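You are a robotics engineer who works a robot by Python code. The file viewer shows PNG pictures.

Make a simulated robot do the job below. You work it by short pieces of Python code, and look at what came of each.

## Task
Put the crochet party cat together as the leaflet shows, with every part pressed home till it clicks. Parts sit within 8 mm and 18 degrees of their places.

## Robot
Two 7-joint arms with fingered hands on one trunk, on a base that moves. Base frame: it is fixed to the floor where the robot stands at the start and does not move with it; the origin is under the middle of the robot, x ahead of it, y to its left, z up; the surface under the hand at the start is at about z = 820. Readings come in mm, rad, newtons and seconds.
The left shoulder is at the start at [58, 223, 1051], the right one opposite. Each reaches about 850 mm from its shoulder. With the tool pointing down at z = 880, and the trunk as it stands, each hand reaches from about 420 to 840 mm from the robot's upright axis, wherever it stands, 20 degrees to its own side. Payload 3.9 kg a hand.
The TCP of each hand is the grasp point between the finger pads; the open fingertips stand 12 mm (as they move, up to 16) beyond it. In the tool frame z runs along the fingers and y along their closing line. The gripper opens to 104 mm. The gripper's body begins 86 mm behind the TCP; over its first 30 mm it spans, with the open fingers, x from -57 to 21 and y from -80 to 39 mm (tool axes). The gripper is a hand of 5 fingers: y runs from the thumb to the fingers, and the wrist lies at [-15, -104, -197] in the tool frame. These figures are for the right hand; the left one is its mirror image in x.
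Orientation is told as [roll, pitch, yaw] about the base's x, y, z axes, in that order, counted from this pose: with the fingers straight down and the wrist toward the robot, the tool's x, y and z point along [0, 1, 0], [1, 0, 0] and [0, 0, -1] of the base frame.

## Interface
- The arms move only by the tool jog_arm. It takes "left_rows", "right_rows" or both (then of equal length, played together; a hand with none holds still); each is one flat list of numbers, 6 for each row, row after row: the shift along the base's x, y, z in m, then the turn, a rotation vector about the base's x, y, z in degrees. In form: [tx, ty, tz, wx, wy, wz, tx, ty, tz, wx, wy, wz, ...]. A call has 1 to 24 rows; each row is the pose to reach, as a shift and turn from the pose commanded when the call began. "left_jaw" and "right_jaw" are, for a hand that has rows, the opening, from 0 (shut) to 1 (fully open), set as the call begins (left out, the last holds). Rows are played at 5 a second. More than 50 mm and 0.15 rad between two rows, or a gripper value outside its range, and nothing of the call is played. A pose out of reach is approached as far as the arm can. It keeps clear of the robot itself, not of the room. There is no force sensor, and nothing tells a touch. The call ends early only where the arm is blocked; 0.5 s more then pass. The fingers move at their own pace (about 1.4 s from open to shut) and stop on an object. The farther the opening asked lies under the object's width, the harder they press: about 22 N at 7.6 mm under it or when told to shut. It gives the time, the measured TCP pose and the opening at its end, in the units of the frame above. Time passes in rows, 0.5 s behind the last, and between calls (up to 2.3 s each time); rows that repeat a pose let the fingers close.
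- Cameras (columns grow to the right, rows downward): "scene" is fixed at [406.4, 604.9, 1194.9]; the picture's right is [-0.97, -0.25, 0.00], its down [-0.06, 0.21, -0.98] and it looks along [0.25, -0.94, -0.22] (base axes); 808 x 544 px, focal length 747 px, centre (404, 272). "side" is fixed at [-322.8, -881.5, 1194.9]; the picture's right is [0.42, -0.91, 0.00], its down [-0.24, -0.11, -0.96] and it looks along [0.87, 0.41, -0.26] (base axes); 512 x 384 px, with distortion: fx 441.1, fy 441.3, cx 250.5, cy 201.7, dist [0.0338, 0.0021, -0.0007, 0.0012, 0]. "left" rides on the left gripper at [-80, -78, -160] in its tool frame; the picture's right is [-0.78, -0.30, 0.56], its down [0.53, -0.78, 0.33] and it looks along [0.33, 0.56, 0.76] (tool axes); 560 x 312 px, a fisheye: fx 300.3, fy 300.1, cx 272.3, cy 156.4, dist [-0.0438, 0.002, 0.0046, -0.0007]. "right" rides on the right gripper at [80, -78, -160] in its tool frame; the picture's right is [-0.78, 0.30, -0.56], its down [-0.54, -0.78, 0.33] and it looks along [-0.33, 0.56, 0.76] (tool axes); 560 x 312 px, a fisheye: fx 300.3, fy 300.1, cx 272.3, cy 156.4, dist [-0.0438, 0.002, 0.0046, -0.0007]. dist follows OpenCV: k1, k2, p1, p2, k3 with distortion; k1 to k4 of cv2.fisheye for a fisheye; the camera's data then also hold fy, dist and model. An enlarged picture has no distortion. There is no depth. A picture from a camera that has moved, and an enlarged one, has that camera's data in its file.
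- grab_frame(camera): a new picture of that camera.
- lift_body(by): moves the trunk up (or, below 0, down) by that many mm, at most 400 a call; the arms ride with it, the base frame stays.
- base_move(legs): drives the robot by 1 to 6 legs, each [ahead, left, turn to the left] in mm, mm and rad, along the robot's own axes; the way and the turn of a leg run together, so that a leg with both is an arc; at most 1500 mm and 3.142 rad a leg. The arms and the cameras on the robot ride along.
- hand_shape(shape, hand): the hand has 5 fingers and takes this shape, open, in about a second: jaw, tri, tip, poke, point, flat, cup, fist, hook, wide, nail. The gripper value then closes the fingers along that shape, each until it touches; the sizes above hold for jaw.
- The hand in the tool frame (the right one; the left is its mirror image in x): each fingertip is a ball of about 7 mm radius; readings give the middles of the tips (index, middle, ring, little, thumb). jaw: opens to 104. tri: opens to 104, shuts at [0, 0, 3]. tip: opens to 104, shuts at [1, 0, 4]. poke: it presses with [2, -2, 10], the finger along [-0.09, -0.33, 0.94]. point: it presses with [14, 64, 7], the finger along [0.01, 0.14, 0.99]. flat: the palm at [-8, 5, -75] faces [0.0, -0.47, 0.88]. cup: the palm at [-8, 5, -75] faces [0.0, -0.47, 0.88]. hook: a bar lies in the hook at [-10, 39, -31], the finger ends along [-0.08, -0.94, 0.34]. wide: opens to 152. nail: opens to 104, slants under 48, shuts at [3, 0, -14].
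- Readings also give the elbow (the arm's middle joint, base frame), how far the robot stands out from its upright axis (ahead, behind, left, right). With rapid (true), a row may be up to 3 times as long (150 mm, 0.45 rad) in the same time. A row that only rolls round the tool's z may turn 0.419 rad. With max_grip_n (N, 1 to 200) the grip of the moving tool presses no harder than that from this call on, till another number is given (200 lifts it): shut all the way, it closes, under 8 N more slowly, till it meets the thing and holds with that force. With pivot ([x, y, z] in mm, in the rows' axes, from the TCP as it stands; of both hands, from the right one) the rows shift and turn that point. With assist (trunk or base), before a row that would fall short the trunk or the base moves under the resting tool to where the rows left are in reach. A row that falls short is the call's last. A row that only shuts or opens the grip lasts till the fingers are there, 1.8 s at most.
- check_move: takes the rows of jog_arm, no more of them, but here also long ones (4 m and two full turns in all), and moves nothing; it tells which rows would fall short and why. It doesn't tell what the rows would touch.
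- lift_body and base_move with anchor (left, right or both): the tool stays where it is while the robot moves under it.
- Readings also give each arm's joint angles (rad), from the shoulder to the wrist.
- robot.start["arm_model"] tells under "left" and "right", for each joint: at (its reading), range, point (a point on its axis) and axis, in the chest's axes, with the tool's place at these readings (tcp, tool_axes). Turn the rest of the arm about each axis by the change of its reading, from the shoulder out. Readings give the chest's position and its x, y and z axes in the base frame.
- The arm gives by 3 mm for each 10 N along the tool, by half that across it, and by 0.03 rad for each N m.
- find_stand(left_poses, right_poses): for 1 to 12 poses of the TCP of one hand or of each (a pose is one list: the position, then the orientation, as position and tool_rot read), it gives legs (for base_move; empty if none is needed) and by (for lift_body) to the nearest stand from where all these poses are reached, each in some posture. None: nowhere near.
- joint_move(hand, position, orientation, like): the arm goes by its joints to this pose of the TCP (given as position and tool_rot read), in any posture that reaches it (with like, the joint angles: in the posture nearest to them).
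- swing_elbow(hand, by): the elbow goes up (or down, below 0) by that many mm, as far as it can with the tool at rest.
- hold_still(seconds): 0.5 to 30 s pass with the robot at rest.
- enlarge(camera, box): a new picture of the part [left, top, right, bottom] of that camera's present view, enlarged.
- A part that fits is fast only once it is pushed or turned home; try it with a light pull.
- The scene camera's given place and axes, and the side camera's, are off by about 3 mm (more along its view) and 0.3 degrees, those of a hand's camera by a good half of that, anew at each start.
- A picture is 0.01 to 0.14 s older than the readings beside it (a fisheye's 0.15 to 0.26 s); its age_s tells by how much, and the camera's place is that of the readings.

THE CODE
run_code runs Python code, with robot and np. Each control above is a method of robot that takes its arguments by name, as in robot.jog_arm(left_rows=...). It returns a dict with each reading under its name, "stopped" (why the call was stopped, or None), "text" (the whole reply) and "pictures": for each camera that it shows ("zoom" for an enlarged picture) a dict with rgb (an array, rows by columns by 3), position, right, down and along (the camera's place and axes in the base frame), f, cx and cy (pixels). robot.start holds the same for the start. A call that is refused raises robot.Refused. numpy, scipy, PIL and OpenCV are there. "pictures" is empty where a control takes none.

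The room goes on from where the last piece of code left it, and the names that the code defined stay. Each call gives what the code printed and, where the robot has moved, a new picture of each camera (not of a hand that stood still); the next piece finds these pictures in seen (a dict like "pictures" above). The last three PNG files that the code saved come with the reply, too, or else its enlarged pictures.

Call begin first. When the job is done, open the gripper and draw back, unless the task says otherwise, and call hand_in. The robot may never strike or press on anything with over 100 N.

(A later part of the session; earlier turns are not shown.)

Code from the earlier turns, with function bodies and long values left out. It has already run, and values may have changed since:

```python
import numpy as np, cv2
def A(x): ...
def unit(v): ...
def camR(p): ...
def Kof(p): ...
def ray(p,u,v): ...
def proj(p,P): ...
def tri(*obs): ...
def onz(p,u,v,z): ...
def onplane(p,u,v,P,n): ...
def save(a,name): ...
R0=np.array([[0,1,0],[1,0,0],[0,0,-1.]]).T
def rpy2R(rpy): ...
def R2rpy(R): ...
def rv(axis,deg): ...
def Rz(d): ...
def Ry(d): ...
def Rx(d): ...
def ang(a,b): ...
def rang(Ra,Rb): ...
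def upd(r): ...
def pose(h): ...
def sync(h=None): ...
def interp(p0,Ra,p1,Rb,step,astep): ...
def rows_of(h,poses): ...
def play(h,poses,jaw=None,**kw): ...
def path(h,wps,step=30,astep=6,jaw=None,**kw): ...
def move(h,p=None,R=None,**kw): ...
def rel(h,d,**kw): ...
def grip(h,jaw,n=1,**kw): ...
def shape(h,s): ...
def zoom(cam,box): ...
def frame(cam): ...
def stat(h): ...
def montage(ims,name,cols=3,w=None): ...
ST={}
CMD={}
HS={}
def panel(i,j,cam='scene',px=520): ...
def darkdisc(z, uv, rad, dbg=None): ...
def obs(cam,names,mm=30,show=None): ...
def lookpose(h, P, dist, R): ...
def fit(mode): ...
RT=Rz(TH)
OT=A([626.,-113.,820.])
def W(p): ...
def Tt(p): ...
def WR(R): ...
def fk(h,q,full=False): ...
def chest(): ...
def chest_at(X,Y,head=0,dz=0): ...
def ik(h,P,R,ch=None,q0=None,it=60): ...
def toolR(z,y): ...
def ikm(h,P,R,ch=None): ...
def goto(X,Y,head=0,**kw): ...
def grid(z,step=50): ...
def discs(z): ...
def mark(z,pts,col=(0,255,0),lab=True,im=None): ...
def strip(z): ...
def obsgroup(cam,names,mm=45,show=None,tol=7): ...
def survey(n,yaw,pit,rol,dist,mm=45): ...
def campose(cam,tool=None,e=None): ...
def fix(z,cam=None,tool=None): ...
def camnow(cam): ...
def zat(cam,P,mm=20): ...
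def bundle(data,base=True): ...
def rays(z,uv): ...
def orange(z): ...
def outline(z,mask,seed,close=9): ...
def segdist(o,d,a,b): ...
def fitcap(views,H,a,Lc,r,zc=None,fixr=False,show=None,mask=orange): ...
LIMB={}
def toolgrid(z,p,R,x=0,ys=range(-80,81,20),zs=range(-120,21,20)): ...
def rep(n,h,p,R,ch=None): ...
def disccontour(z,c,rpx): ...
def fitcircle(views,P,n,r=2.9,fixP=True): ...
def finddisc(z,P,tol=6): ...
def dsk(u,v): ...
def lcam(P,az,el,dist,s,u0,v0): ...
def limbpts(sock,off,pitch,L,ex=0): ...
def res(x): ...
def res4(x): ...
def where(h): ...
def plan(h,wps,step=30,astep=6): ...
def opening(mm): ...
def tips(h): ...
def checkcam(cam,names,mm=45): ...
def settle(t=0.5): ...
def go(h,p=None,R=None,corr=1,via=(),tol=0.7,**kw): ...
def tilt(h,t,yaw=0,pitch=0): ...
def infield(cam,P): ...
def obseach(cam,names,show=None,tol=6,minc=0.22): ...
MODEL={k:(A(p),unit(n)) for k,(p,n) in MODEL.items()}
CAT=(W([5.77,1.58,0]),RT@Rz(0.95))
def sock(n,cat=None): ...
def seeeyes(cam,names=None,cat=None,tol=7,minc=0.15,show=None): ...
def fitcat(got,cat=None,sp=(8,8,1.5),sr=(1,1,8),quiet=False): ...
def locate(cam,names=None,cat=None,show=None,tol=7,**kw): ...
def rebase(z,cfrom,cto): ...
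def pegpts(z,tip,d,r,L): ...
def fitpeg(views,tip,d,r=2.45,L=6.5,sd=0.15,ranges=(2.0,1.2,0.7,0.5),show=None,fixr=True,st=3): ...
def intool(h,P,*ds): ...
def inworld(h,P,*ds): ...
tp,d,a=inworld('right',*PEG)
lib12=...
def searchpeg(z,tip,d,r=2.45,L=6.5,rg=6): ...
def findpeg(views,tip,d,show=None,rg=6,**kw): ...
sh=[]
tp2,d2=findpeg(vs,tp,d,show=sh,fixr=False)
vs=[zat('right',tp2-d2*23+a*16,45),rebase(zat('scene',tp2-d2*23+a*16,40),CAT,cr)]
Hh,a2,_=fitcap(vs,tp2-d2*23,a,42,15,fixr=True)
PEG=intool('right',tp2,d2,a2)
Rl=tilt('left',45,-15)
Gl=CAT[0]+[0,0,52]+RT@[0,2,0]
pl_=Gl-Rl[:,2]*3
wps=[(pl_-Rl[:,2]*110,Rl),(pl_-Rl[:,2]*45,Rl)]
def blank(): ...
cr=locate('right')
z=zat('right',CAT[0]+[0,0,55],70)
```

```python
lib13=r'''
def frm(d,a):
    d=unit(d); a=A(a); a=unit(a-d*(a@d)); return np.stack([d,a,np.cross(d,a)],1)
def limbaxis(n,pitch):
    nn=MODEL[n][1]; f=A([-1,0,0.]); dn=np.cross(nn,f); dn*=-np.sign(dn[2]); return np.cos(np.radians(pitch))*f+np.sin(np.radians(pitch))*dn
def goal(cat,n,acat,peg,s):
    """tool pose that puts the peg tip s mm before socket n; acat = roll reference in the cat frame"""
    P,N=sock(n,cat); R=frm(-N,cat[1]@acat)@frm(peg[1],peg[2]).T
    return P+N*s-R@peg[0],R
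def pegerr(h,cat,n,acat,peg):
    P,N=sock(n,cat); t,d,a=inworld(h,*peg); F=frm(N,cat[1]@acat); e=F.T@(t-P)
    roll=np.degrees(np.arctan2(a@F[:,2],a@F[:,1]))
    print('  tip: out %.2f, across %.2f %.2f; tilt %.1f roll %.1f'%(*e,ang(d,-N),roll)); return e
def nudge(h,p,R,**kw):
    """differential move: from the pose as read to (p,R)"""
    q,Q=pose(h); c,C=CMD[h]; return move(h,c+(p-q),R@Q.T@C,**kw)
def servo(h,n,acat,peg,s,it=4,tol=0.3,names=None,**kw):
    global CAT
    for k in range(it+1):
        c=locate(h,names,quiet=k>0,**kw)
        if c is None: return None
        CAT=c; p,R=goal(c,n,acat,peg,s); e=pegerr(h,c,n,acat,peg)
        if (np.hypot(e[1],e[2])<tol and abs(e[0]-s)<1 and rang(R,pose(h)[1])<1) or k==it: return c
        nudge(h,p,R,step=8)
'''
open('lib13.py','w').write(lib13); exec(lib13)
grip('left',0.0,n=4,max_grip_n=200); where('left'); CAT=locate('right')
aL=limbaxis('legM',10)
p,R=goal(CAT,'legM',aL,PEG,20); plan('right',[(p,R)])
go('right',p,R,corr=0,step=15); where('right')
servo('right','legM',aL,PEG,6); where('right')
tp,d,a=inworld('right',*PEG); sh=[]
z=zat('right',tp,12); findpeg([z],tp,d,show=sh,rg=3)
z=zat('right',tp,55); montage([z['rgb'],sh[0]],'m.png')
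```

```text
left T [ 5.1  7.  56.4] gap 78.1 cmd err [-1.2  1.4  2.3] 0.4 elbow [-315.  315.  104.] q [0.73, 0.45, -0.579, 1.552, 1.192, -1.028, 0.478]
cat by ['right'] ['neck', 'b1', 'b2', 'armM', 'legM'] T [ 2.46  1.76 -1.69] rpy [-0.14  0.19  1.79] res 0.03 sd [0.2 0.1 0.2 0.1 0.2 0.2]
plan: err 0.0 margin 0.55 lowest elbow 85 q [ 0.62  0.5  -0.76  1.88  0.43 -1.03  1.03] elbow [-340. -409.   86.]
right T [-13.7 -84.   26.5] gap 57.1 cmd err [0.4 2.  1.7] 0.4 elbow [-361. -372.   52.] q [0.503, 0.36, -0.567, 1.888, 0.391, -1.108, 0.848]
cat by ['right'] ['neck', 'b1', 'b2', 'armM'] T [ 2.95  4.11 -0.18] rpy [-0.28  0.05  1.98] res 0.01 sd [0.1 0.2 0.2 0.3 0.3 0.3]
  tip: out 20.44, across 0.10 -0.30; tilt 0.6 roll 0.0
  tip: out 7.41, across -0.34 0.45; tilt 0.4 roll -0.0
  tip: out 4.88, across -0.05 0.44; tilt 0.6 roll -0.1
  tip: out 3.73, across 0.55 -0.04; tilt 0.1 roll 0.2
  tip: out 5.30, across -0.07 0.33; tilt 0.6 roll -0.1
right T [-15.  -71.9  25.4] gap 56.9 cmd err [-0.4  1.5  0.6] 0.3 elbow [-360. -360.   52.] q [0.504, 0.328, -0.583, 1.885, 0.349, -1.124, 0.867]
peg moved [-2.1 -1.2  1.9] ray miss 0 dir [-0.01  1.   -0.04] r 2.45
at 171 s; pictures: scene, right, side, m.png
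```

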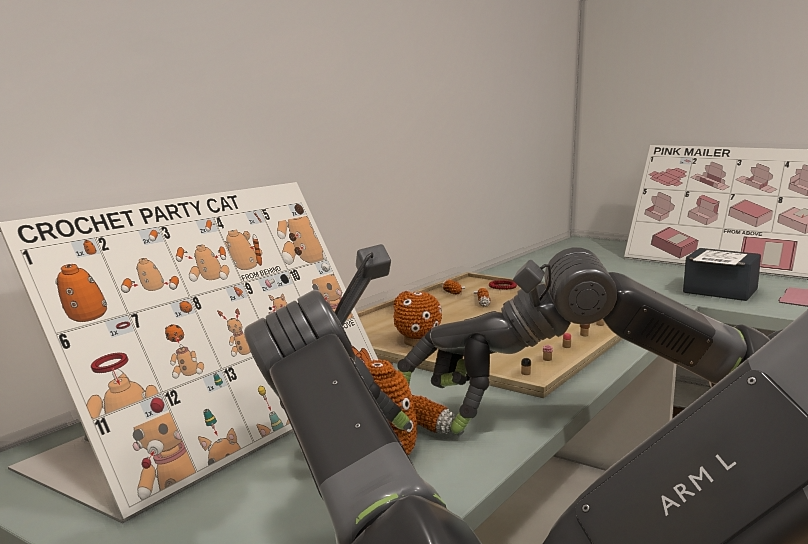

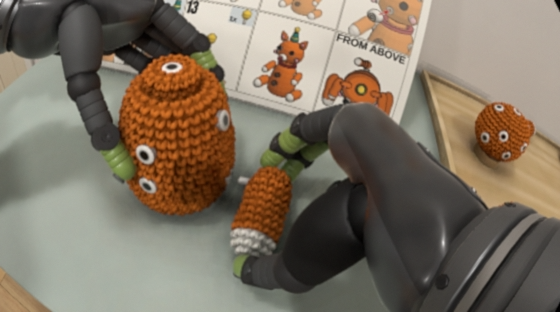

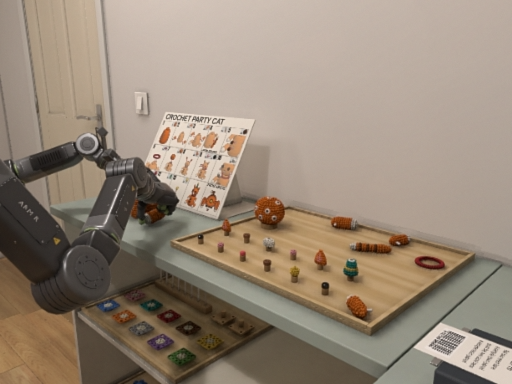

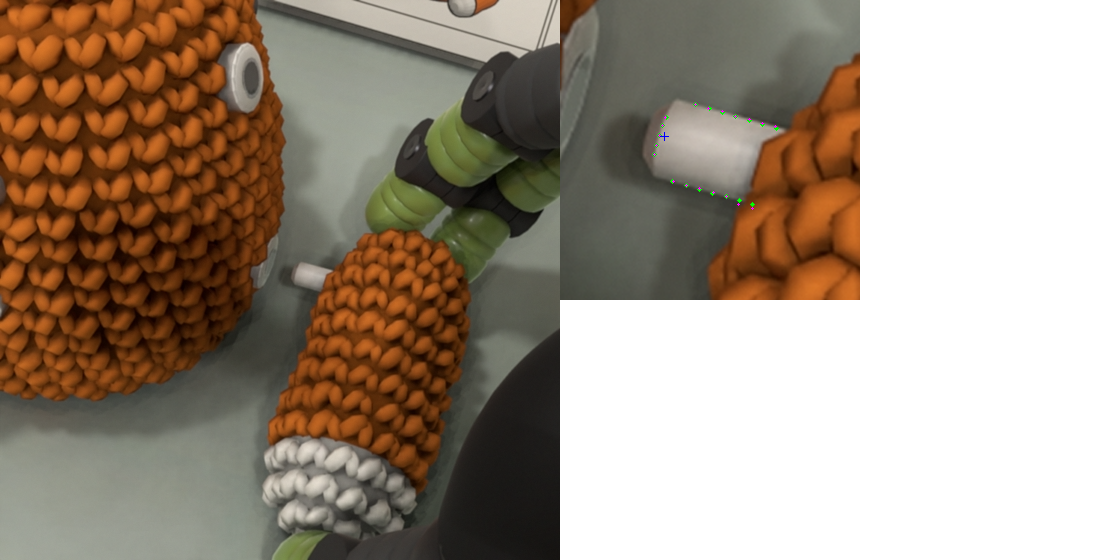

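```python
def meas(h='right',n='legM',a=None,peg=None):
    global CAT
    CAT=locate(h,quiet=True); return pegerr(h,CAT,n,aL if a is None else a,peg or PEG)
meas()
for i in range(2): settle(1.0); meas()
for dd in ([0,-2,0],[0,-1,0],[0,1,0],[0,0,1],[0,0,-1],[1,0,0],[-1,0,0],[0,0,0]):
    rel('right',RT@dd); print(dd, (RT.T@(pose('right')[0]-CMD['right'][0])).round(1)); meas(); settle(); meas()
blank()
```

```text
tip: out 5.29, across -0.07 0.36; tilt 0.6 roll -0.1
  tip: out 7.17, across -2.41 -0.75; tilt 2.6 roll 3.7
  tip: out 7.12, across -0.33 -0.54; tilt 0.6 roll 0.1
[0, -2, 0] [-1.   3.   1.9]
  tip: out 7.49, across -2.39 -0.67; tilt 2.6 roll 3.7
  tip: out 8.12, across 0.53 -0.44; tilt 0.6 roll 0.1
[0, -1, 0] [0.5 1.1 0.3]
  tip: out 8.18, across 0.61 -0.44; tilt 0.6 roll -0.1
  tip: out 9.49, across 0.05 -0.17; tilt 0.6 roll -0.0
[0, 1, 0] [0.5 0.  0.3]
  tip: out 9.51, across 0.09 -0.17; tilt 0.6 roll -0.1
  tip: out 9.47, across 0.10 -0.14; tilt 0.6 roll -0.0
[0, 0, 1] [1.4 0.2 1.3]
  tip: out 9.48, across 0.04 -0.14; tilt 0.5 roll 0.0
  tip: out 9.30, across -1.01 -0.83; tilt 0.5 roll -0.0
[0, 0, -1] [0.5 1.6 0.5]
  tip: out 9.29, across -0.99 -0.82; tilt 0.5 roll -0.0
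  tip: out 9.67, across -0.79 0.33; tilt 0.5 roll 0.0
[1, 0, 0] [-0.5  1.5  0.4]
  tip: out 9.69, across -0.81 0.32; tilt 0.5 roll 0.0
  tip: out 9.70, across -0.84 0.28; tilt 0.5 roll -0.0
[-1, 0, 0] [-0.2  2.   0.3]
  tip: out 9.68, across -0.84 0.28; tilt 0.5 roll -0.0
  tip: out 9.85, across 0.59 0.22; tilt 0.5 roll -0.0
[0, 0, 0] [-0.1  1.9  0.3]
  tip: out 9.85, across 0.54 0.20; tilt 0.5 roll -0.0
  tip: out 9.84, across 0.50 0.15; tilt 0.5 roll -0.0
at 180 s; pictures: scene, side, z.png
```

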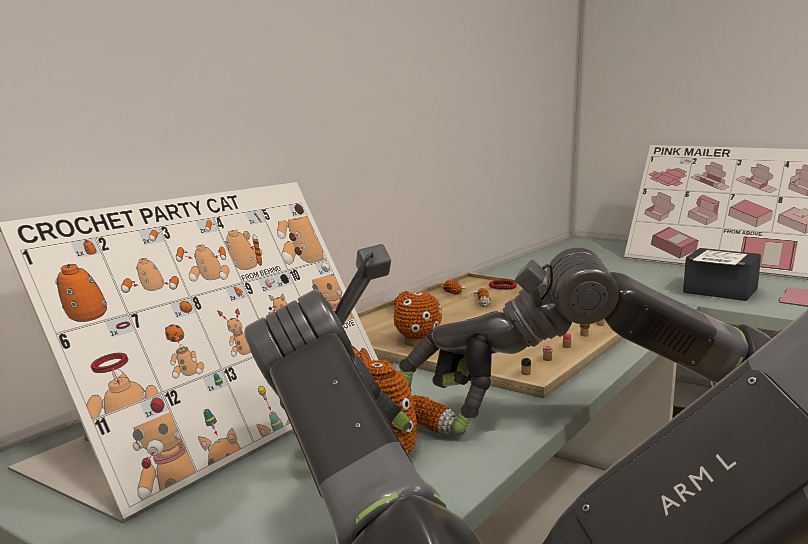

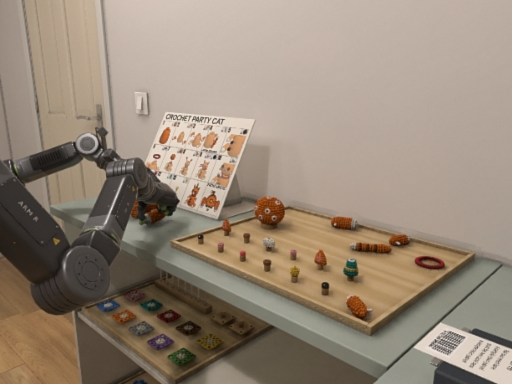

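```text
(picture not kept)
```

```python
lib14=r'''
def locate(cam,names=None,cat=None,show=None,tol=7,minc=0.24,quiet=False,**kw):
    g=seeeyes(cam,names,cat,tol=tol,show=show,minc=minc)
    while True:
        if len(g)<2: print(cam,'sees only',[n for n,_,_ in g]); return None
        c=fitcat(g,cat,quiet=True,**kw); e=[np.linalg.norm(np.cross(sock(n,c)[0]-ray(z,*k)[0],ray(z,*k)[1])) for n,z,k in g]
        if max(e)<0.3 or len(g)<=3: break
        best=None
        for i in range(len(g)):
            g2=g[:i]+g[i+1:]; c2=fitcat(g2,cat,quiet=True,**kw); m=max(np.linalg.norm(np.cross(sock(n,c2)[0]-ray(z,*k)[0],ray(z,*k)[1])) for n,z,k in g2)+0.02*rang(c2[1],(cat or CAT)[1])
            if best is None or m<best[0]: best=(m,i)
        print('dropped',g[best[1]][0]); g.pop(best[1])
    return fitcat(g,cat,quiet=quiet and max(e)<0.3,**kw)
def trackpeg(h,peg,show=None,rg=2.5,L=6.5):
    tp,d,a=inworld(h,*peg); z=zat(h,tp,12); t2,d2=findpeg([z],tp,d,show=show,rg=rg,sd=0.03,L=L,quiet=True)
    v=unit(tp-z['position']); s=unit(np.cross(d,v)); t2=z['position']+unit(t2-z['position'])*np.linalg.norm(tp-z['position'])
    print('  peg in hand: sideways %.2f, lengthwise %.2f'%((t2-tp)@s,(t2-tp)@np.cross(v,s)))
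    return intool(h,tp+s*((t2-tp)@s),d,a)
def findpeg(views,tip,d,show=None,rg=6,quiet=False,**kw):
    us=[searchpeg(z,tip,d,rg=rg,L=kw.get('L',6.5)) for z in views]
    if len(views)>1: t,e=tri(*[(z,*u) for z,u in zip(views,us)])
    else:
        o,v=ray(views[0],*us[0]); t=o+v*((tip-o)@v); e=0
    out=fitpeg(views,t,d,r=2.48,ranges=(1.0,0.7,0.5),show=show,st=3 if len(views)>1 else 0.5,**kw)
    if not quiet: print('peg moved',(RT.T@(out[0]-tip)).round(1),'ray miss',np.round(e,2),'dir',RT.T@out[1],'turned %.1f'%ang(out[1],d))
    return out[:2]
def servo(h,n,acat,peg,s,it=4,tol=0.35,names=None,gain=0.9,**kw):
    global CAT
    for k in range(it+1):
        settle(); c=locate(h,names,quiet=k>0,**kw)
        if c is None: return None
        CAT=c; p,R=goal(c,n,acat,peg,s); e=pegerr(h,c,n,acat,peg); q,Q=pose(h)
        if (np.hypot(e[1],e[2])<tol and abs(e[0]-s)<1 and rang(R,Q)<1.5) or k==it: return c
        if rang(R,Q)<1.2: R=Q; p=sock(n,c)[0]+sock(n,c)[1]*s-Q@peg[0]
        nudge(h,p,R,step=8)
'''
open('lib14.py','w').write(lib14); exec(lib14)
sh=[]; PEG=trackpeg('right',PEG,sh)
servo('right','legM',aL,PEG,2.5)
PEG=trackpeg('right',PEG,sh)
z=zat('right',inworld('right',*PEG)[0],25); P,N=sock('legM')
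montage(sh+[cv2.resize(mark(z,proj(z,[P,P+N*5,inworld('right',*PEG)[0]]),lab=False),(400,400))],'m.png')
```

```text
peg in hand: sideways 0.43, lengthwise 0.23
cat by ['right'] ['neck', 'b1', 'b2', 'armM'] T [ 3.36  4.02 -0.28] rpy [0.07 0.03 1.46] res 0.01 sd [0.1 0.2 0.2 0.3 0.3 0.3]
  tip: out 9.82, across 0.92 0.36; tilt 0.5 roll -0.0
  tip: out 2.87, across -0.22 -0.39; tilt 0.5 roll 0.0
  tip: out 2.37, across 0.30 -0.25; tilt 0.5 roll 0.0
  tip: out 2.12, across -0.66 0.06; tilt 0.5 roll 0.0
  tip: out 1.64, across -0.10 0.18; tilt 0.5 roll -0.0
  peg in hand: sideways -0.02, lengthwise 0.76
at 185 s; pictures: scene, right, side, m.png
```

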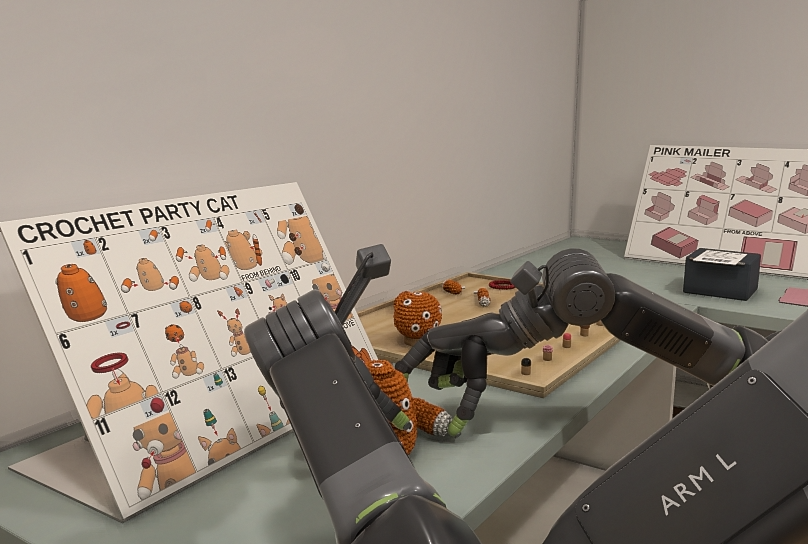

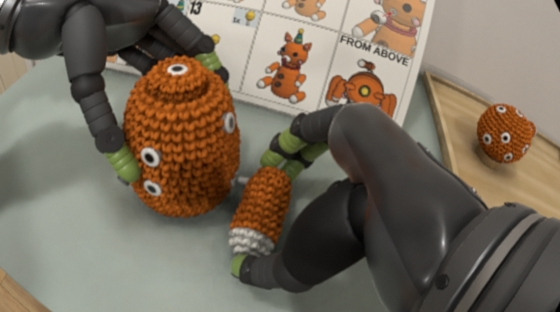

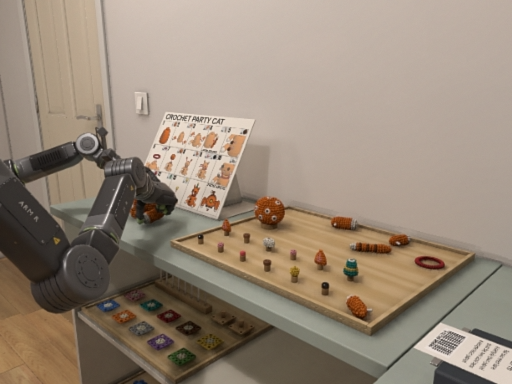

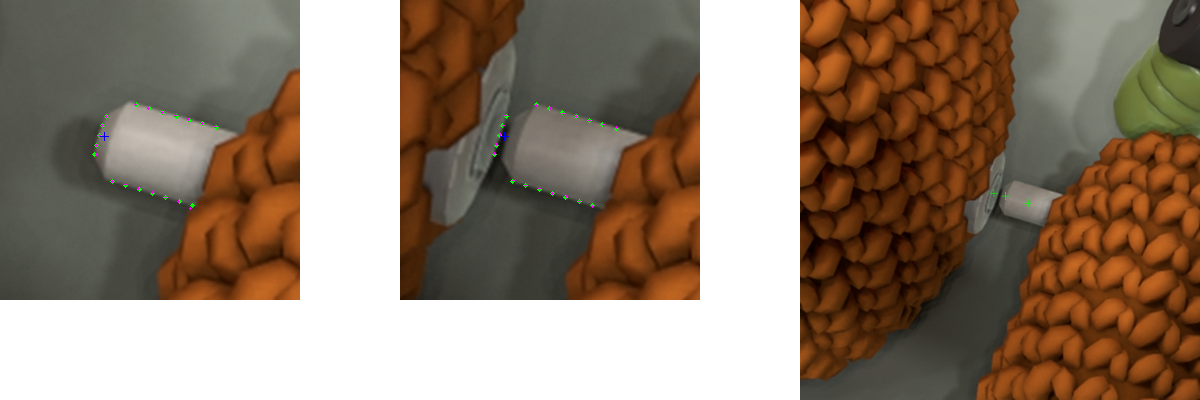

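```python
def push(h,n,acat,peg,steps,ims=None,mm=25,o=None,names=None):
    global CAT
    o=o or ('left' if h=='right' else 'right')
    for s in steps:
        N=sock(n)[1]; rel(h,-N*s,step=4); settle()
        c=locate(h,names,quiet=True)
        if c is not None: CAT=c
        print('step %.1f lag %.1f other %.1f gap %.1f'%(s,(pose(h)[0]-CMD[h][0])@N,-(pose(o)[0]-CMD[o][0])@N,ST[h+'_finger_gap']),end='')
        e=pegerr(h,CAT,n,acat,peg)
        if ims is not None: ims.append(zat(h,inworld(h,*peg)[0]+N*6,mm)['rgb'])
ims=[]; push('right','legM',aL,PEG,[2,2,2,2],ims); montage(ims,'m.png',cols=4,w=380)
```

```text
step 2.0 lag -0.3 other 1.8 gap 57.0  tip: out 0.45, across -0.46 0.30; tilt 0.6 roll 0.0
step 2.0 lag 0.1 other 1.8 gap 57.0  tip: out -0.90, across 0.62 0.33; tilt 0.6 roll -0.1
step 2.0 lag 0.1 other 1.9 gap 57.0  tip: out -3.72, across 0.03 -0.28; tilt 0.6 roll -0.0
step 2.0 lag -0.3 other 1.9 gap 57.0  tip: out -6.06, across -0.28 -0.03; tilt 0.5 roll -0.0
at 189 s; pictures: scene, right, side, m.png
```

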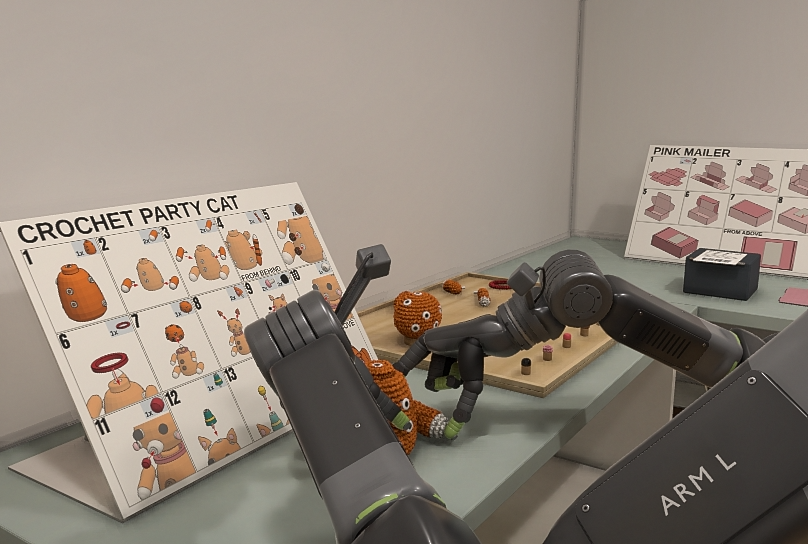

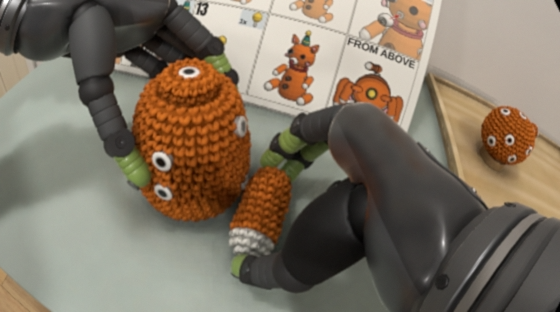

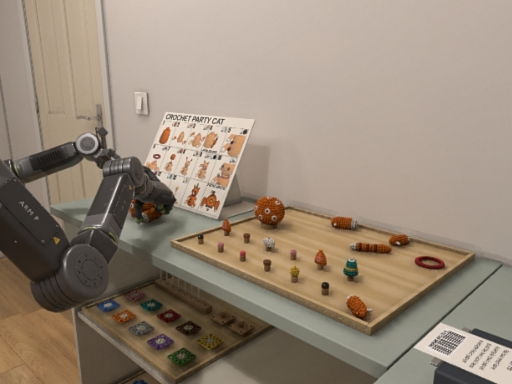

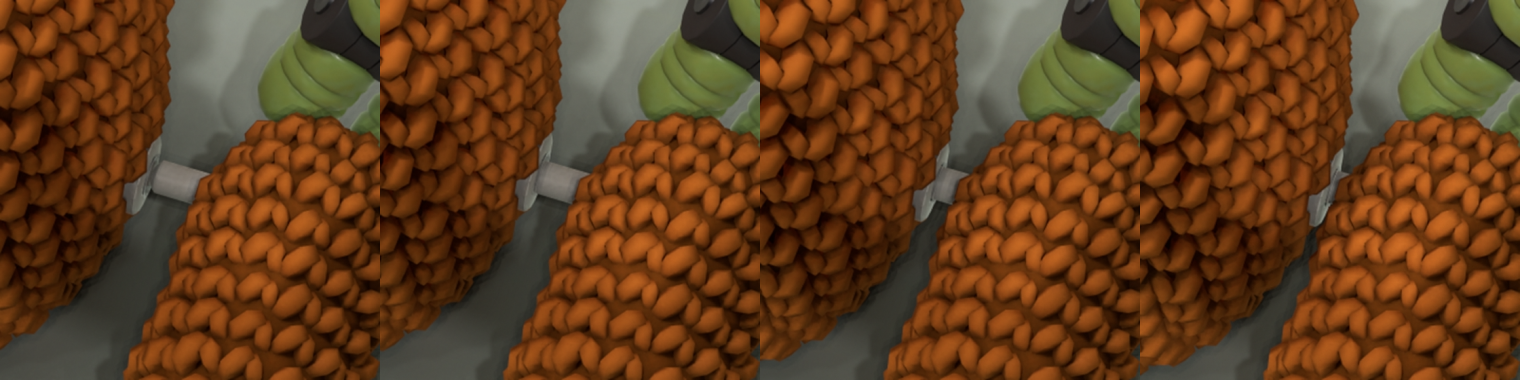

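```python
ims=[]; push('right','legM',aL,PEG,[1.5,1.5,1.5,1.5],ims); montage(ims,'m.png',cols=4,w=380)
```

```text
step 1.5 lag 1.0 other 1.8 gap 57.0  tip: out -6.24, across -0.06 -0.03; tilt 0.5 roll -0.0
dropped armM
step 1.5 lag -1.1 other 2.4 gap 57.0  tip: out -8.54, across -0.34 0.82; tilt 0.6 roll -0.0
step 1.5 lag 0.0 other 2.6 gap 57.0  tip: out -8.73, across -0.08 0.46; tilt 1.1 roll -0.0
step 1.5 lag -0.6 other 3.1 gap 57.0  tip: out -9.00, across -0.24 0.66; tilt 0.6 roll -0.0
at 194 s; pictures: scene, right, side, m.png
```

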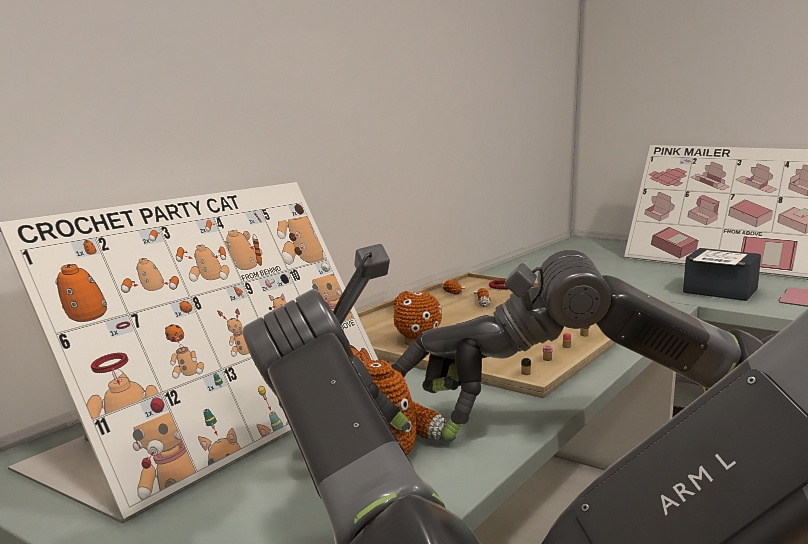

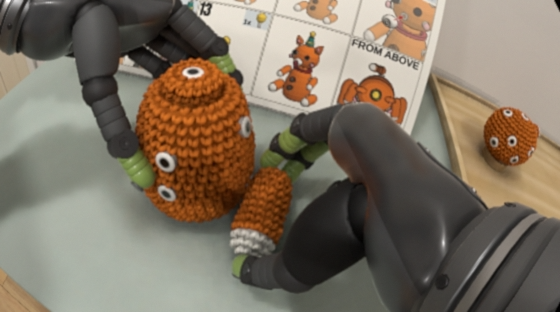

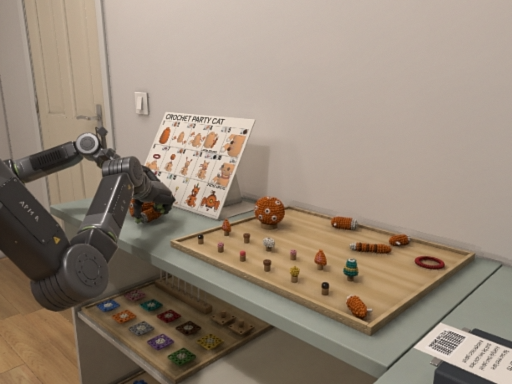

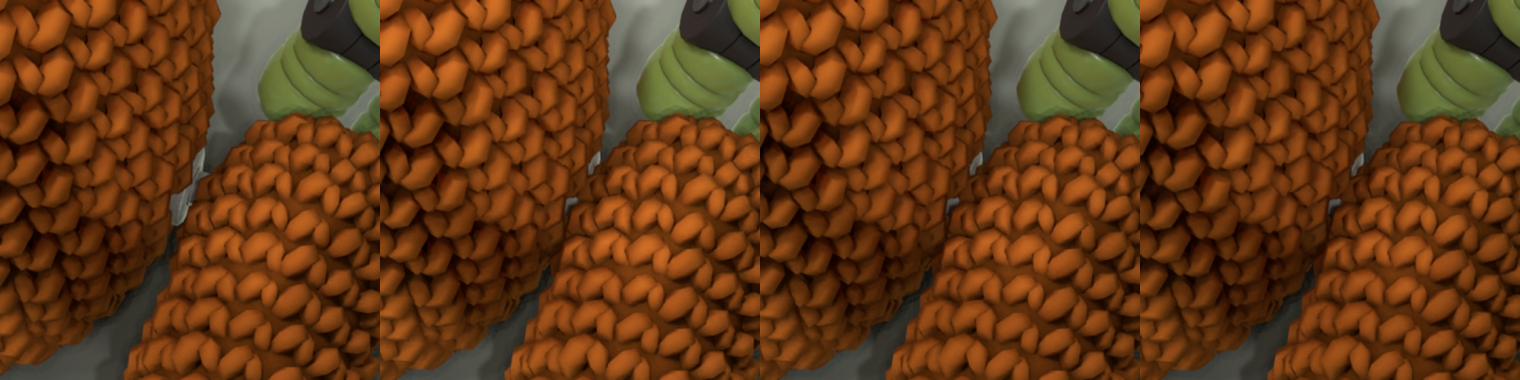

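```python
ims=[]; push('right','legM',aL,PEG,[1.5,1.5,1.5,-4,-3,-2,-2,-2],ims); montage(ims,'m.png',cols=4,w=300)
```

```text
step 1.5 lag -0.2 other 2.9 gap 57.0  tip: out -9.14, across -0.22 0.89; tilt 0.2 roll -0.1
step 1.5 lag 2.2 other 5.3 gap 57.0  tip: out -9.08, across -0.16 1.07; tilt 0.6 roll -0.1
step 1.5 lag 2.1 other 5.6 gap 57.0  tip: out -9.29, across -0.10 1.28; tilt 0.8 roll -0.2
dropped armM
step -4.0 lag 0.1 other 4.7 gap 57.0  tip: out -8.94, across -0.21 1.23; tilt 0.6 roll 0.1
step -3.0 lag -1.0 other 1.4 gap 57.0  tip: out -8.54, across -0.16 1.02; tilt 0.4 roll 0.2
step -2.0 lag -1.7 other 1.3 gap 57.0  tip: out -8.24, across -0.21 1.05; tilt 0.5 roll 0.2
step -2.0 lag -1.1 other 1.1 gap 57.0  tip: out -7.72, across -0.19 1.09; tilt 1.1 roll 0.2
step -2.0 lag -3.0 other 1.0 gap 57.0  tip: out -7.89, across -0.44 1.14; tilt 1.1 roll 0.2
at 203 s; pictures: scene, right, side, m.png
```

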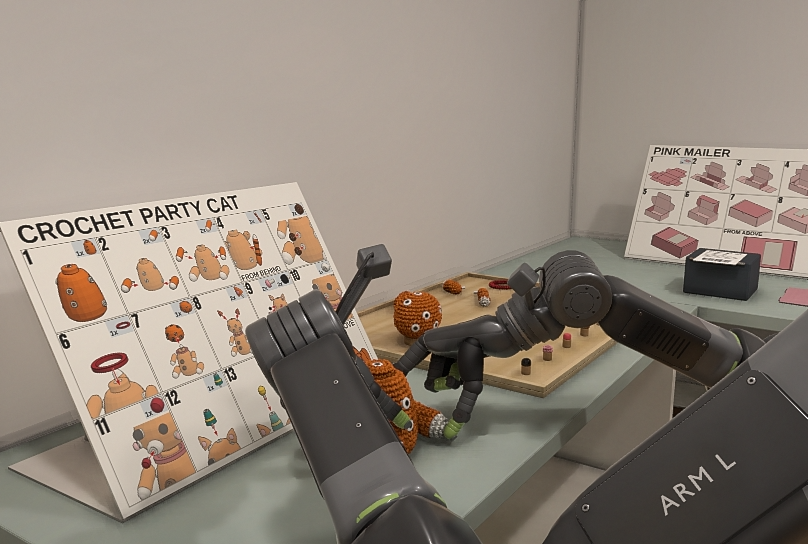

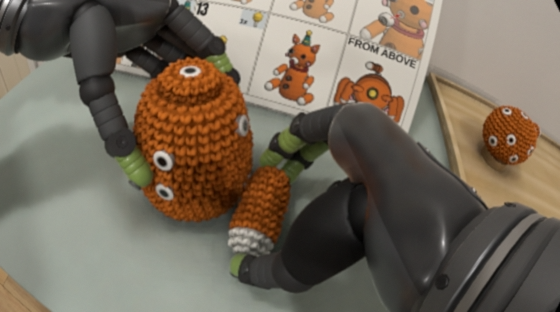

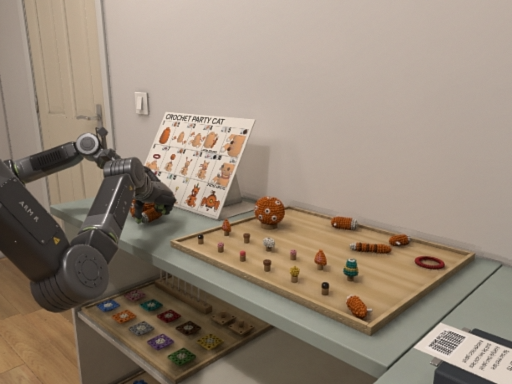

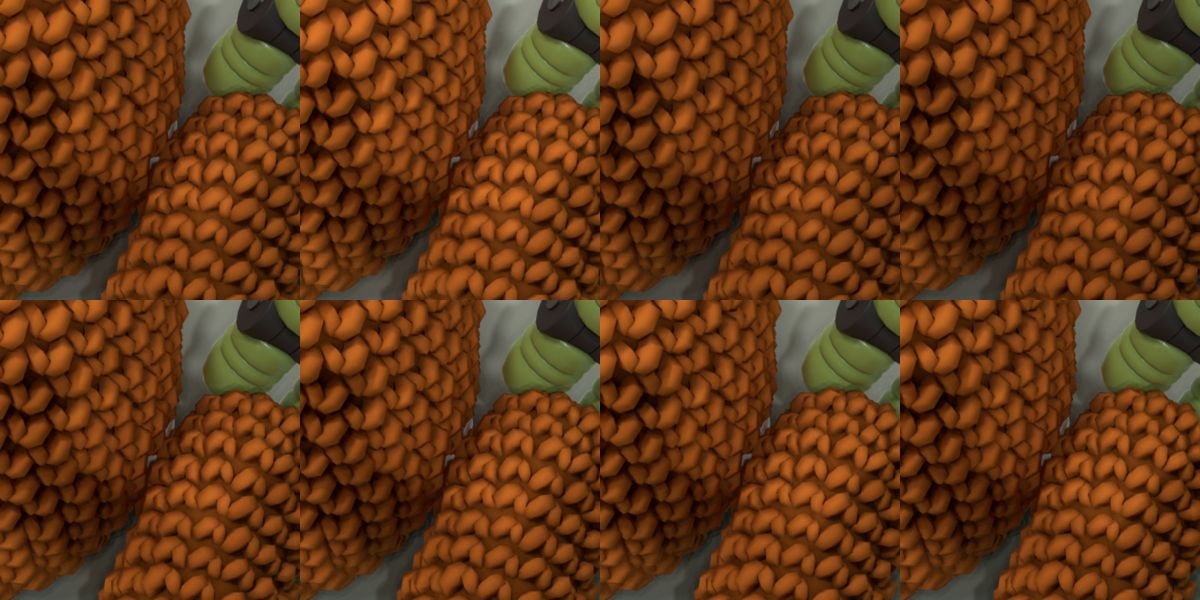

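```python
N=sock('legM')[1]; rel('right',-N*4,step=4)
grip('right',opening(85),n=3)
p,R=CMD['right']; path('right',[(p-R[:,2]*30+N*10,R),(p-R[:,2]*60+N*30+[0,0,30],R)],step=15); settle()
CAT=locate('right'); P,N=sock('legM')
z=zat('right',P+N*10-RT@[10,0,0],55)
H,ax,r=fitcap([z],P+N*14.7,CAT[1]@aL,33,15,fixr=True); print(CAT[1].T@(H-P),CAT[1].T@ax)
save(mark(z,proj(z,[P+N*14.7,P+N*14.7+CAT[1]@aL*33])),'m.png')
```

```text
cat by ['right'] ['neck', 'b1', 'b2', 'armM'] T [1.67 2.48 1.39] rpy [-0.05  0.29  1.82] res 0.02 sd [0.2 0.2 0.4 0.2 0.3 0.3]
[-65.78 -37.75 111.5 ] [-0.41  0.1   0.91]
at 208 s; pictures: scene, right, side, m.png
```

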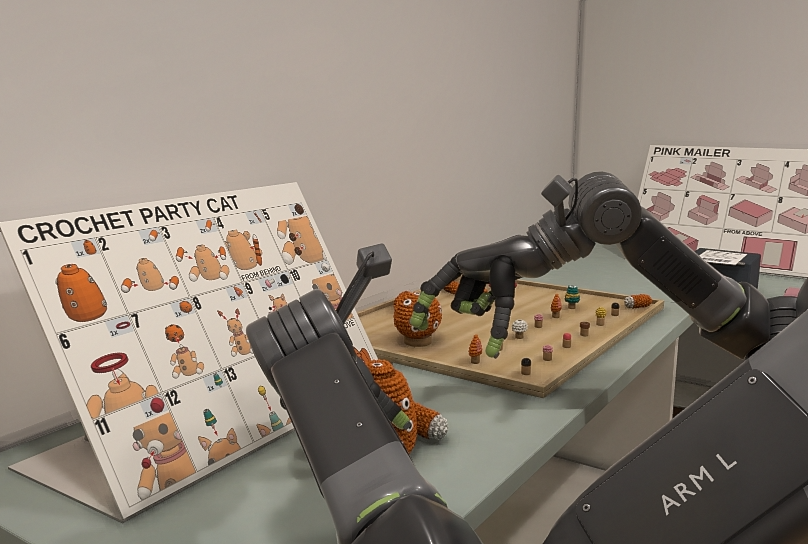

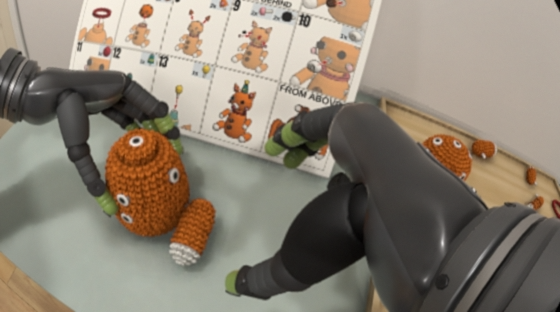

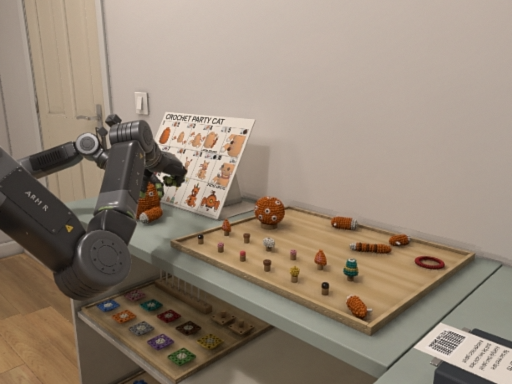

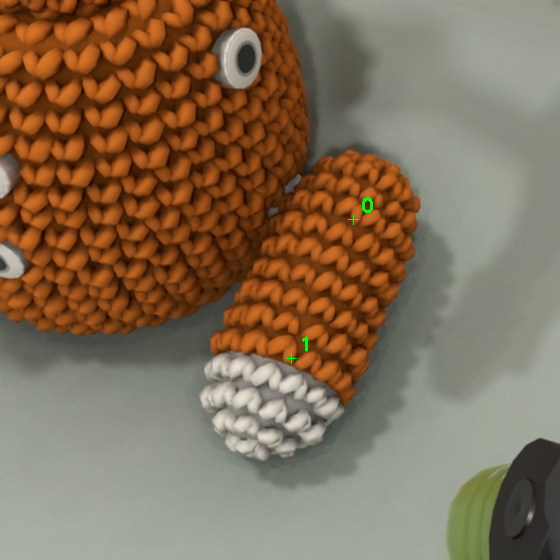

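```python
lib15=r'''
def handcaps(h,shp,gap):
    """capsules (a,b,r,name) in the tool frame"""
    y=gap/2+7; C=[]; MCP=[A([9,29,-77]),A([-9,30,-78]),A([-27,29,-77]),A([-44,25,-74])]
    X={'jaw':[6,-11,-28,-43],'wide':[6,-11,-28,-43],'tri':[8.5,-8.5,-25,-37],'tip':[0,-8.5,-25,-37]}[shp]; n={'jaw':4,'wide':4,'tri':2,'tip':1}[shp]
    for i in range(4):
        nm='f%d'%i; x=X[i]; xm=(x+MCP[i][0])/2
        if i<n:
            zt=[3.5,4,0,-15][i]; tip=A([x,y,zt]); u=min(1,gap/104)
            dy=[(9-3*u,15-10*u+8*(1-u)**3),(19-12*u,30-24*u),(17-11*u,26-21*u),(14-9*u,16-12*u)][i]
            dip=A([x,y+dy[0],zt-[16,11+6*u,12+5*u,14][i]]); pip=A([xm,y+dy[1],[-32,-31,-33,-40][i]])
            C+=[(tip,dip,7.3,nm+'t'),(dip,dip,9.5,nm),(dip,pip,8.3,nm),(pip,MCP[i],9.5,nm)]
        else:
            zz=[0,-30,-35,-41][i]; pip=A([MCP[i][0],33,zz-1]); dip=A([x,3,zz]); tip=A([x,-6,zz-20])
            C+=[(tip,dip,8.5,nm),(dip,pip,9.5,nm),(pip,MCP[i],9.5,nm)]
        C.append((MCP[i],A([-15+(MCP[i][0]+17)*0.6,-35,-118]),14,'palm'))
    u=min(1.4,gap/104); tip=A([0,-y,3]); ip=A([0,-y-10+7*u,-16]); mc=A([1,-31-19*u,-50])
    C+=[(tip,ip,7.3,'tht'),(ip,ip,10.5,'th'),(ip,mc,10,'th'),(mc,A([2,-31-3*u,-88]),14,'th')]
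    C+=[(A([-15,-52,-135]),A([-15,-104,-197]),40,'wrist'),(A([80,-80,-168]),A([85,-88,-178]),24,'cam'),(A([75,-88,-185]),A([10,-75,-160]),10,'cam')]
    m=A([1 if h=='right' else -1,1,1])
    return [(a*m,b*m,r,k) for a,b,r,k in C]
def balls(caps,p=None,R=None,ds=5):
    P=[];Rr=[];Nm=[]
    for a,b,r,k in caps:
        n=int(np.linalg.norm(b-a)/max(ds,r*0.5))+1
        for t in np.linspace(0,1,n+1): P.append(a+(b-a)*t); Rr.append(r); Nm.append(k)
    P=np.array(P)
    return (P if p is None else p+P@R.T),np.array(Rr),np.array(Nm)
def hb(h,p=None,R=None,shp=None,gap=None):
    if p is None: p,R=pose(h)
    return balls(handcaps(h,shp or ST[h+'_shape'],ST[h+'_finger_gap'] if gap is None else gap),p,R)
def clear(b1,b2,skip=(),skip2=()):
    D=np.linalg.norm(b1[0][:,None]-b2[0][None],axis=2)-b1[1][:,None]-b2[1][None]
    for s in skip: D[b1[2]==s]=999
    for s in skip2: D[:,b2[2]==s]=999
    i,j=np.unravel_index(D.argmin(),D.shape); return round(float(D[i,j]),1),str(b1[2][i]),str(b2[2][j])
def roomclear(b):
    T=(b[0]-OT)@RT; r=b[1]; out={}
    dz=T[:,2]-np.where((T[:,1]<-238)&(T[:,1]>-762)&(T[:,0]>-84),8.3,0); dx=-167-T[:,0]
    d=np.where(dx>0,np.where(dz>0,np.hypot(dx,dz),dx),dz)-r; out['table']=d
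    out['wall']=356-T[:,0]-r
    dl=(117+0.535*T[:,2]-T[:,0])*0.88; dy=np.maximum(-175-T[:,1],T[:,1]-245); du=T[:,2]-280
    out['leaflet']=np.sqrt(np.maximum(dl,0)**2+np.maximum(dy,0)**2+np.maximum(du,0)**2)-r
    return {k:(round(float(v.min()),1),str(b[2][v.argmin()])) for k,v in out.items()}
def drawballs(z,b,im=None,col=(0,255,255)):
    im=z['rgb'].copy() if im is None else im; m=np.zeros(im.shape[:2],np.uint8)
    for u,P,r in zip(proj(z,b[0]),b[0],b[1]):
        d=(P-z['position'])@z['along']
        if d>40 and np.abs(u).max()<1e4: cv2.circle(m,(int(u[0]),int(u[1])),int(r*z['f']/d),1,-1)
    cv2.drawContours(im,cv2.findContours(m,cv2.RETR_LIST,cv2.CHAIN_APPROX_NONE)[0],-1,col,1); return im
'''
open('lib15.py','w').write(lib15); exec(lib15)
ims=[]
for k,g in [(('tri',0.3),30),(('tip',0.3),30),(('jaw',0.3),30)]:
    z=fix(dict(HS[k][0]),'scene'); ims.append(drawballs(z,hb('left',A([539.4,41,1062]),R0,k[0],g))[60:544,330:808])
z=zat('scene',pose('right')[0]+[0,0,70],130); ims.append(drawballs(z,hb('right'))[:,200:750])
z=zat('right',pose('left')[0]+[0,0,40],110); ims.append(drawballs(z,hb('left')))
montage(ims,'m.png',w=400)
```

```text
at 208 s; pictures: m.png
```

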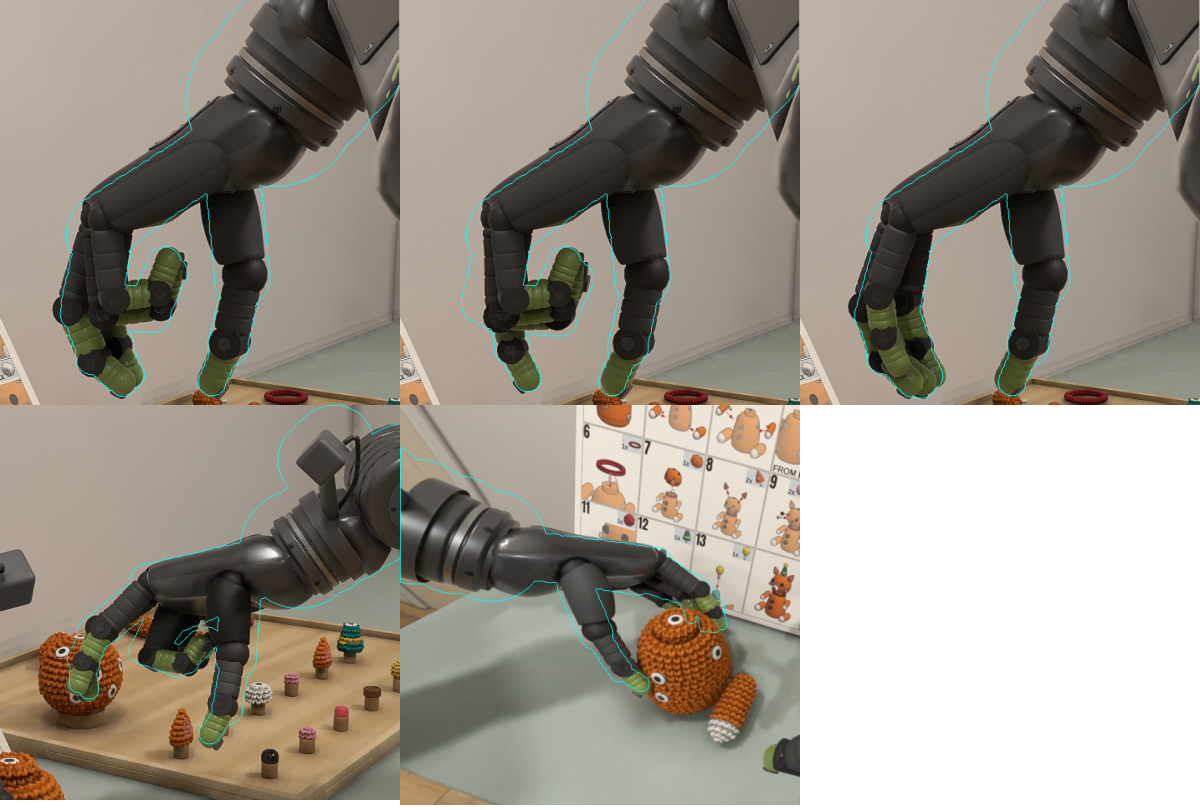

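```python
lib15=lib15.replace("mc=A([1,-31-19*u,-50])","mc=A([1,-31-14*u,-50])").replace("A([2,-31-3*u,-88])","A([2,-29,-88])"); open('lib15.py','w').write(lib15); exec(lib15)
grip('left',1.0,n=3); p,R=CMD['left']
path('left',[(p-R[:,2]*90,R),(W([-70,150,250]),tilt('left',25))],step=25)
go('right',W([-60,-190,230]),tilt('right',20),corr=0); settle()
CAT=locate('right',tol=9); locate('left')
shape('right','tip'); grip('right',opening(46))
goto(-495,-370,18)
L2=LIMB['l2']; a=unit(L2['a']*[1,1,0]); G=L2['H']+a*18; G[2]=820+23.3
yaw=np.degrees(np.arctan2(*(RT.T@a)[1::-1]))+90; print(yaw)
Rg=WR(Rz(yaw)@Ry(-15)@R0); pg=G-Rg[:,2]*3.5
print(roomclear(hb('right',pg,Rg)))
wps=[(W([180,-480,200]),Rg),(pg+[0,0,35]-Rg[:,2]*15,Rg)]
if plan('right',wps+[(pg,Rg)]):
    go('right',*wps[1],via=wps[:1],corr=0); settle(); where('right')
    z=zat('right',G,50); H,ax,r=fitcap([z],L2['H'],a,33,15.3,zc=843.3,fixr=True); print(Tt(H),Tt(L2['H']),RT.T@ax)
    save(mark(z,proj(z,[H,H+ax*33,G])),'m.png')
```

```text
cat by ['right'] ['neck', 'b1', 'b2', 'armM'] T [2.33 2.94 1.2 ] rpy [ 0.17 -0.01  1.4 ] res 0.01 sd [0.3 0.2 0.6 0.2 0.2 0.2]
cat by ['left'] ['neck', 'b1', 'b2', 'armP', 'legP'] T [2.58 2.53 0.6 ] rpy [-0.08 -0.23  1.49] res 0.03 sd [0.1 0.2 0.5 0.1 0.1 0.1]
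base at [-497. -367.] 18.2
23.127889494928056
{'table': (0.4, 'tht'), 'wall': (17.8, 'f3'), 'leaflet': (244.2, 'cam')}
plan: err 0.0 margin 0.47 lowest elbow 189 q [ 1.06  0.6  -0.81  0.96  0.88 -0.71  0.11] elbow [-118. -661.  189.]
right T [ 290.4 -467.2   74.4] gap 46.4 cmd err [ 1.8 -1.2 -1.8] 0.3 elbow [-120. -652.  180.] q [1.023, 0.56, -0.539, 1.063, 0.747, -0.904, 0.044]
[ 286.63 -443.07   23.3 ] [ 285.88 -447.6    23.47] [ 0.37 -0.93 -0.  ]
at 225 s; pictures: scene, right, left, side, m.png
```

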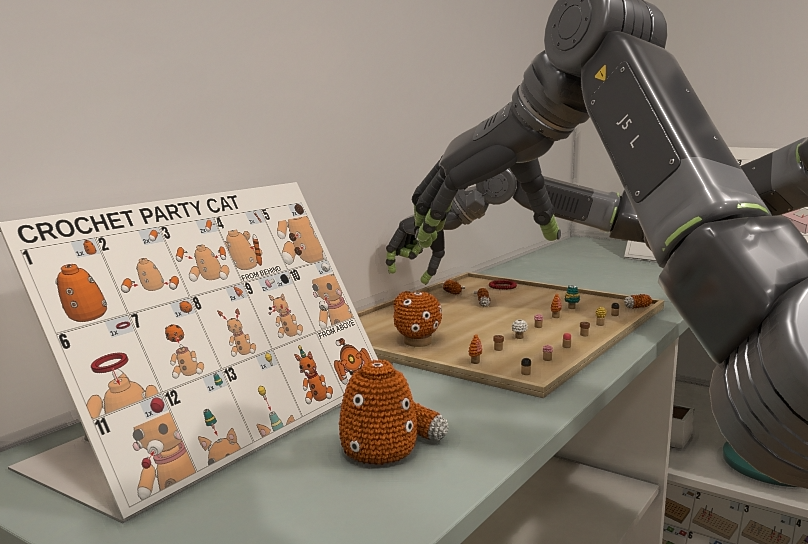

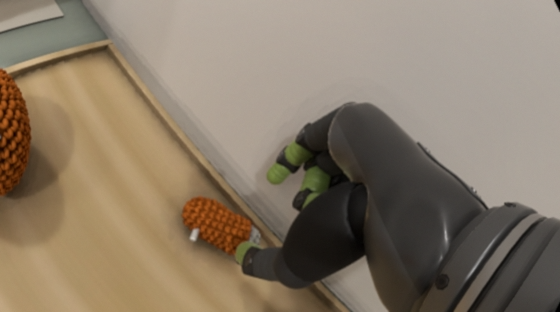

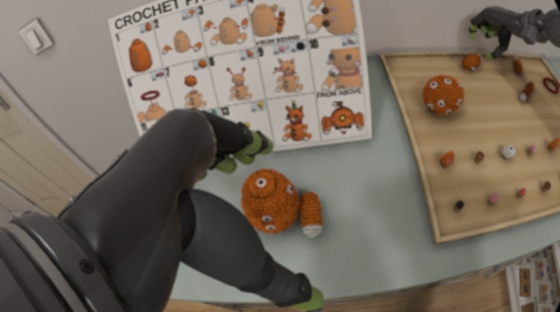

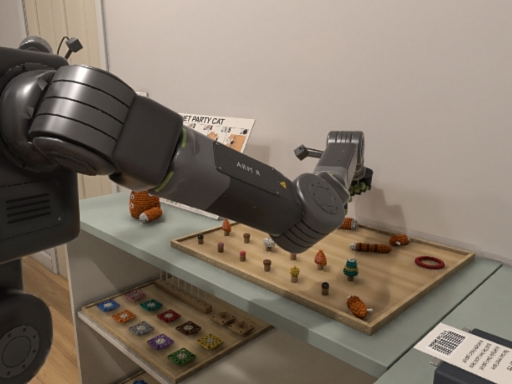

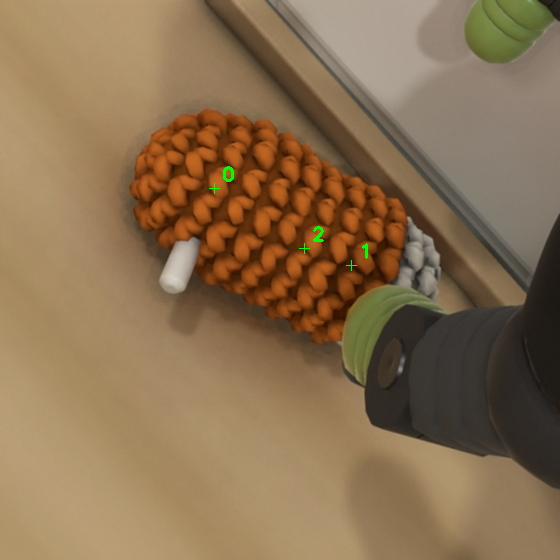

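```python
G=H+ax*17.5; G[2]=820+24
Rg=WR(Rz(22)@Ry(-10)@R0); pg=G-Rg[:,2]*3.5; print(roomclear(hb('right',pg,Rg)))
go('right',pg+[0,0,12],Rg,corr=0,step=15); settle(); go('right',pg,Rg,corr=0); settle(); where('right')
HELD=intool('right',H,ax,unit(np.cross(ax,[0,0,1])))   # hip centre, axis, peg direction
grip('right',0.0,max_grip_n=15); where('right')
path('right',[(pg+RT@[-5,0,25],Rg),(W([200,-480,170]),Rg)],step=20); settle(); where('right')
Hh,a,pd=inworld('right',*HELD); print(RT.T@pd)
z=zat('right',Hh+a*16,50); save(mark(z,proj(z,[Hh,Hh+a*33,Hh+pd*23])),'m.png')
```

```text
{'table': (3.6, 'tht'), 'wall': (14.1, 'f3'), 'leaflet': (230.7, 'cam')}
right T [ 292.9 -458.7   25.7] gap 46.4 cmd err [ 0.4  0.9 -1.7] 0.3 elbow [-115. -628.  179.] q [1.054, 0.476, -0.571, 0.88, 0.731, -0.881, 0.007]
right T [ 292.8 -458.6   25.8] gap 25.3 cmd err [ 0.2  0.9 -1.6] 0.3 elbow [-115. -628.  179.] q [1.054, 0.476, -0.571, 0.88, 0.731, -0.883, 0.007]
right T [ 199.2 -475.7  168.1] gap 24.5 cmd err [-0.8  4.3 -1.9] 0.3 elbow [-131. -705.  200.] q [1.021, 0.726, -0.508, 1.546, 0.773, -1.337, 0.304]
[-0.93 -0.37  0.  ]
at 233 s; pictures: scene, right, side, m.png
```

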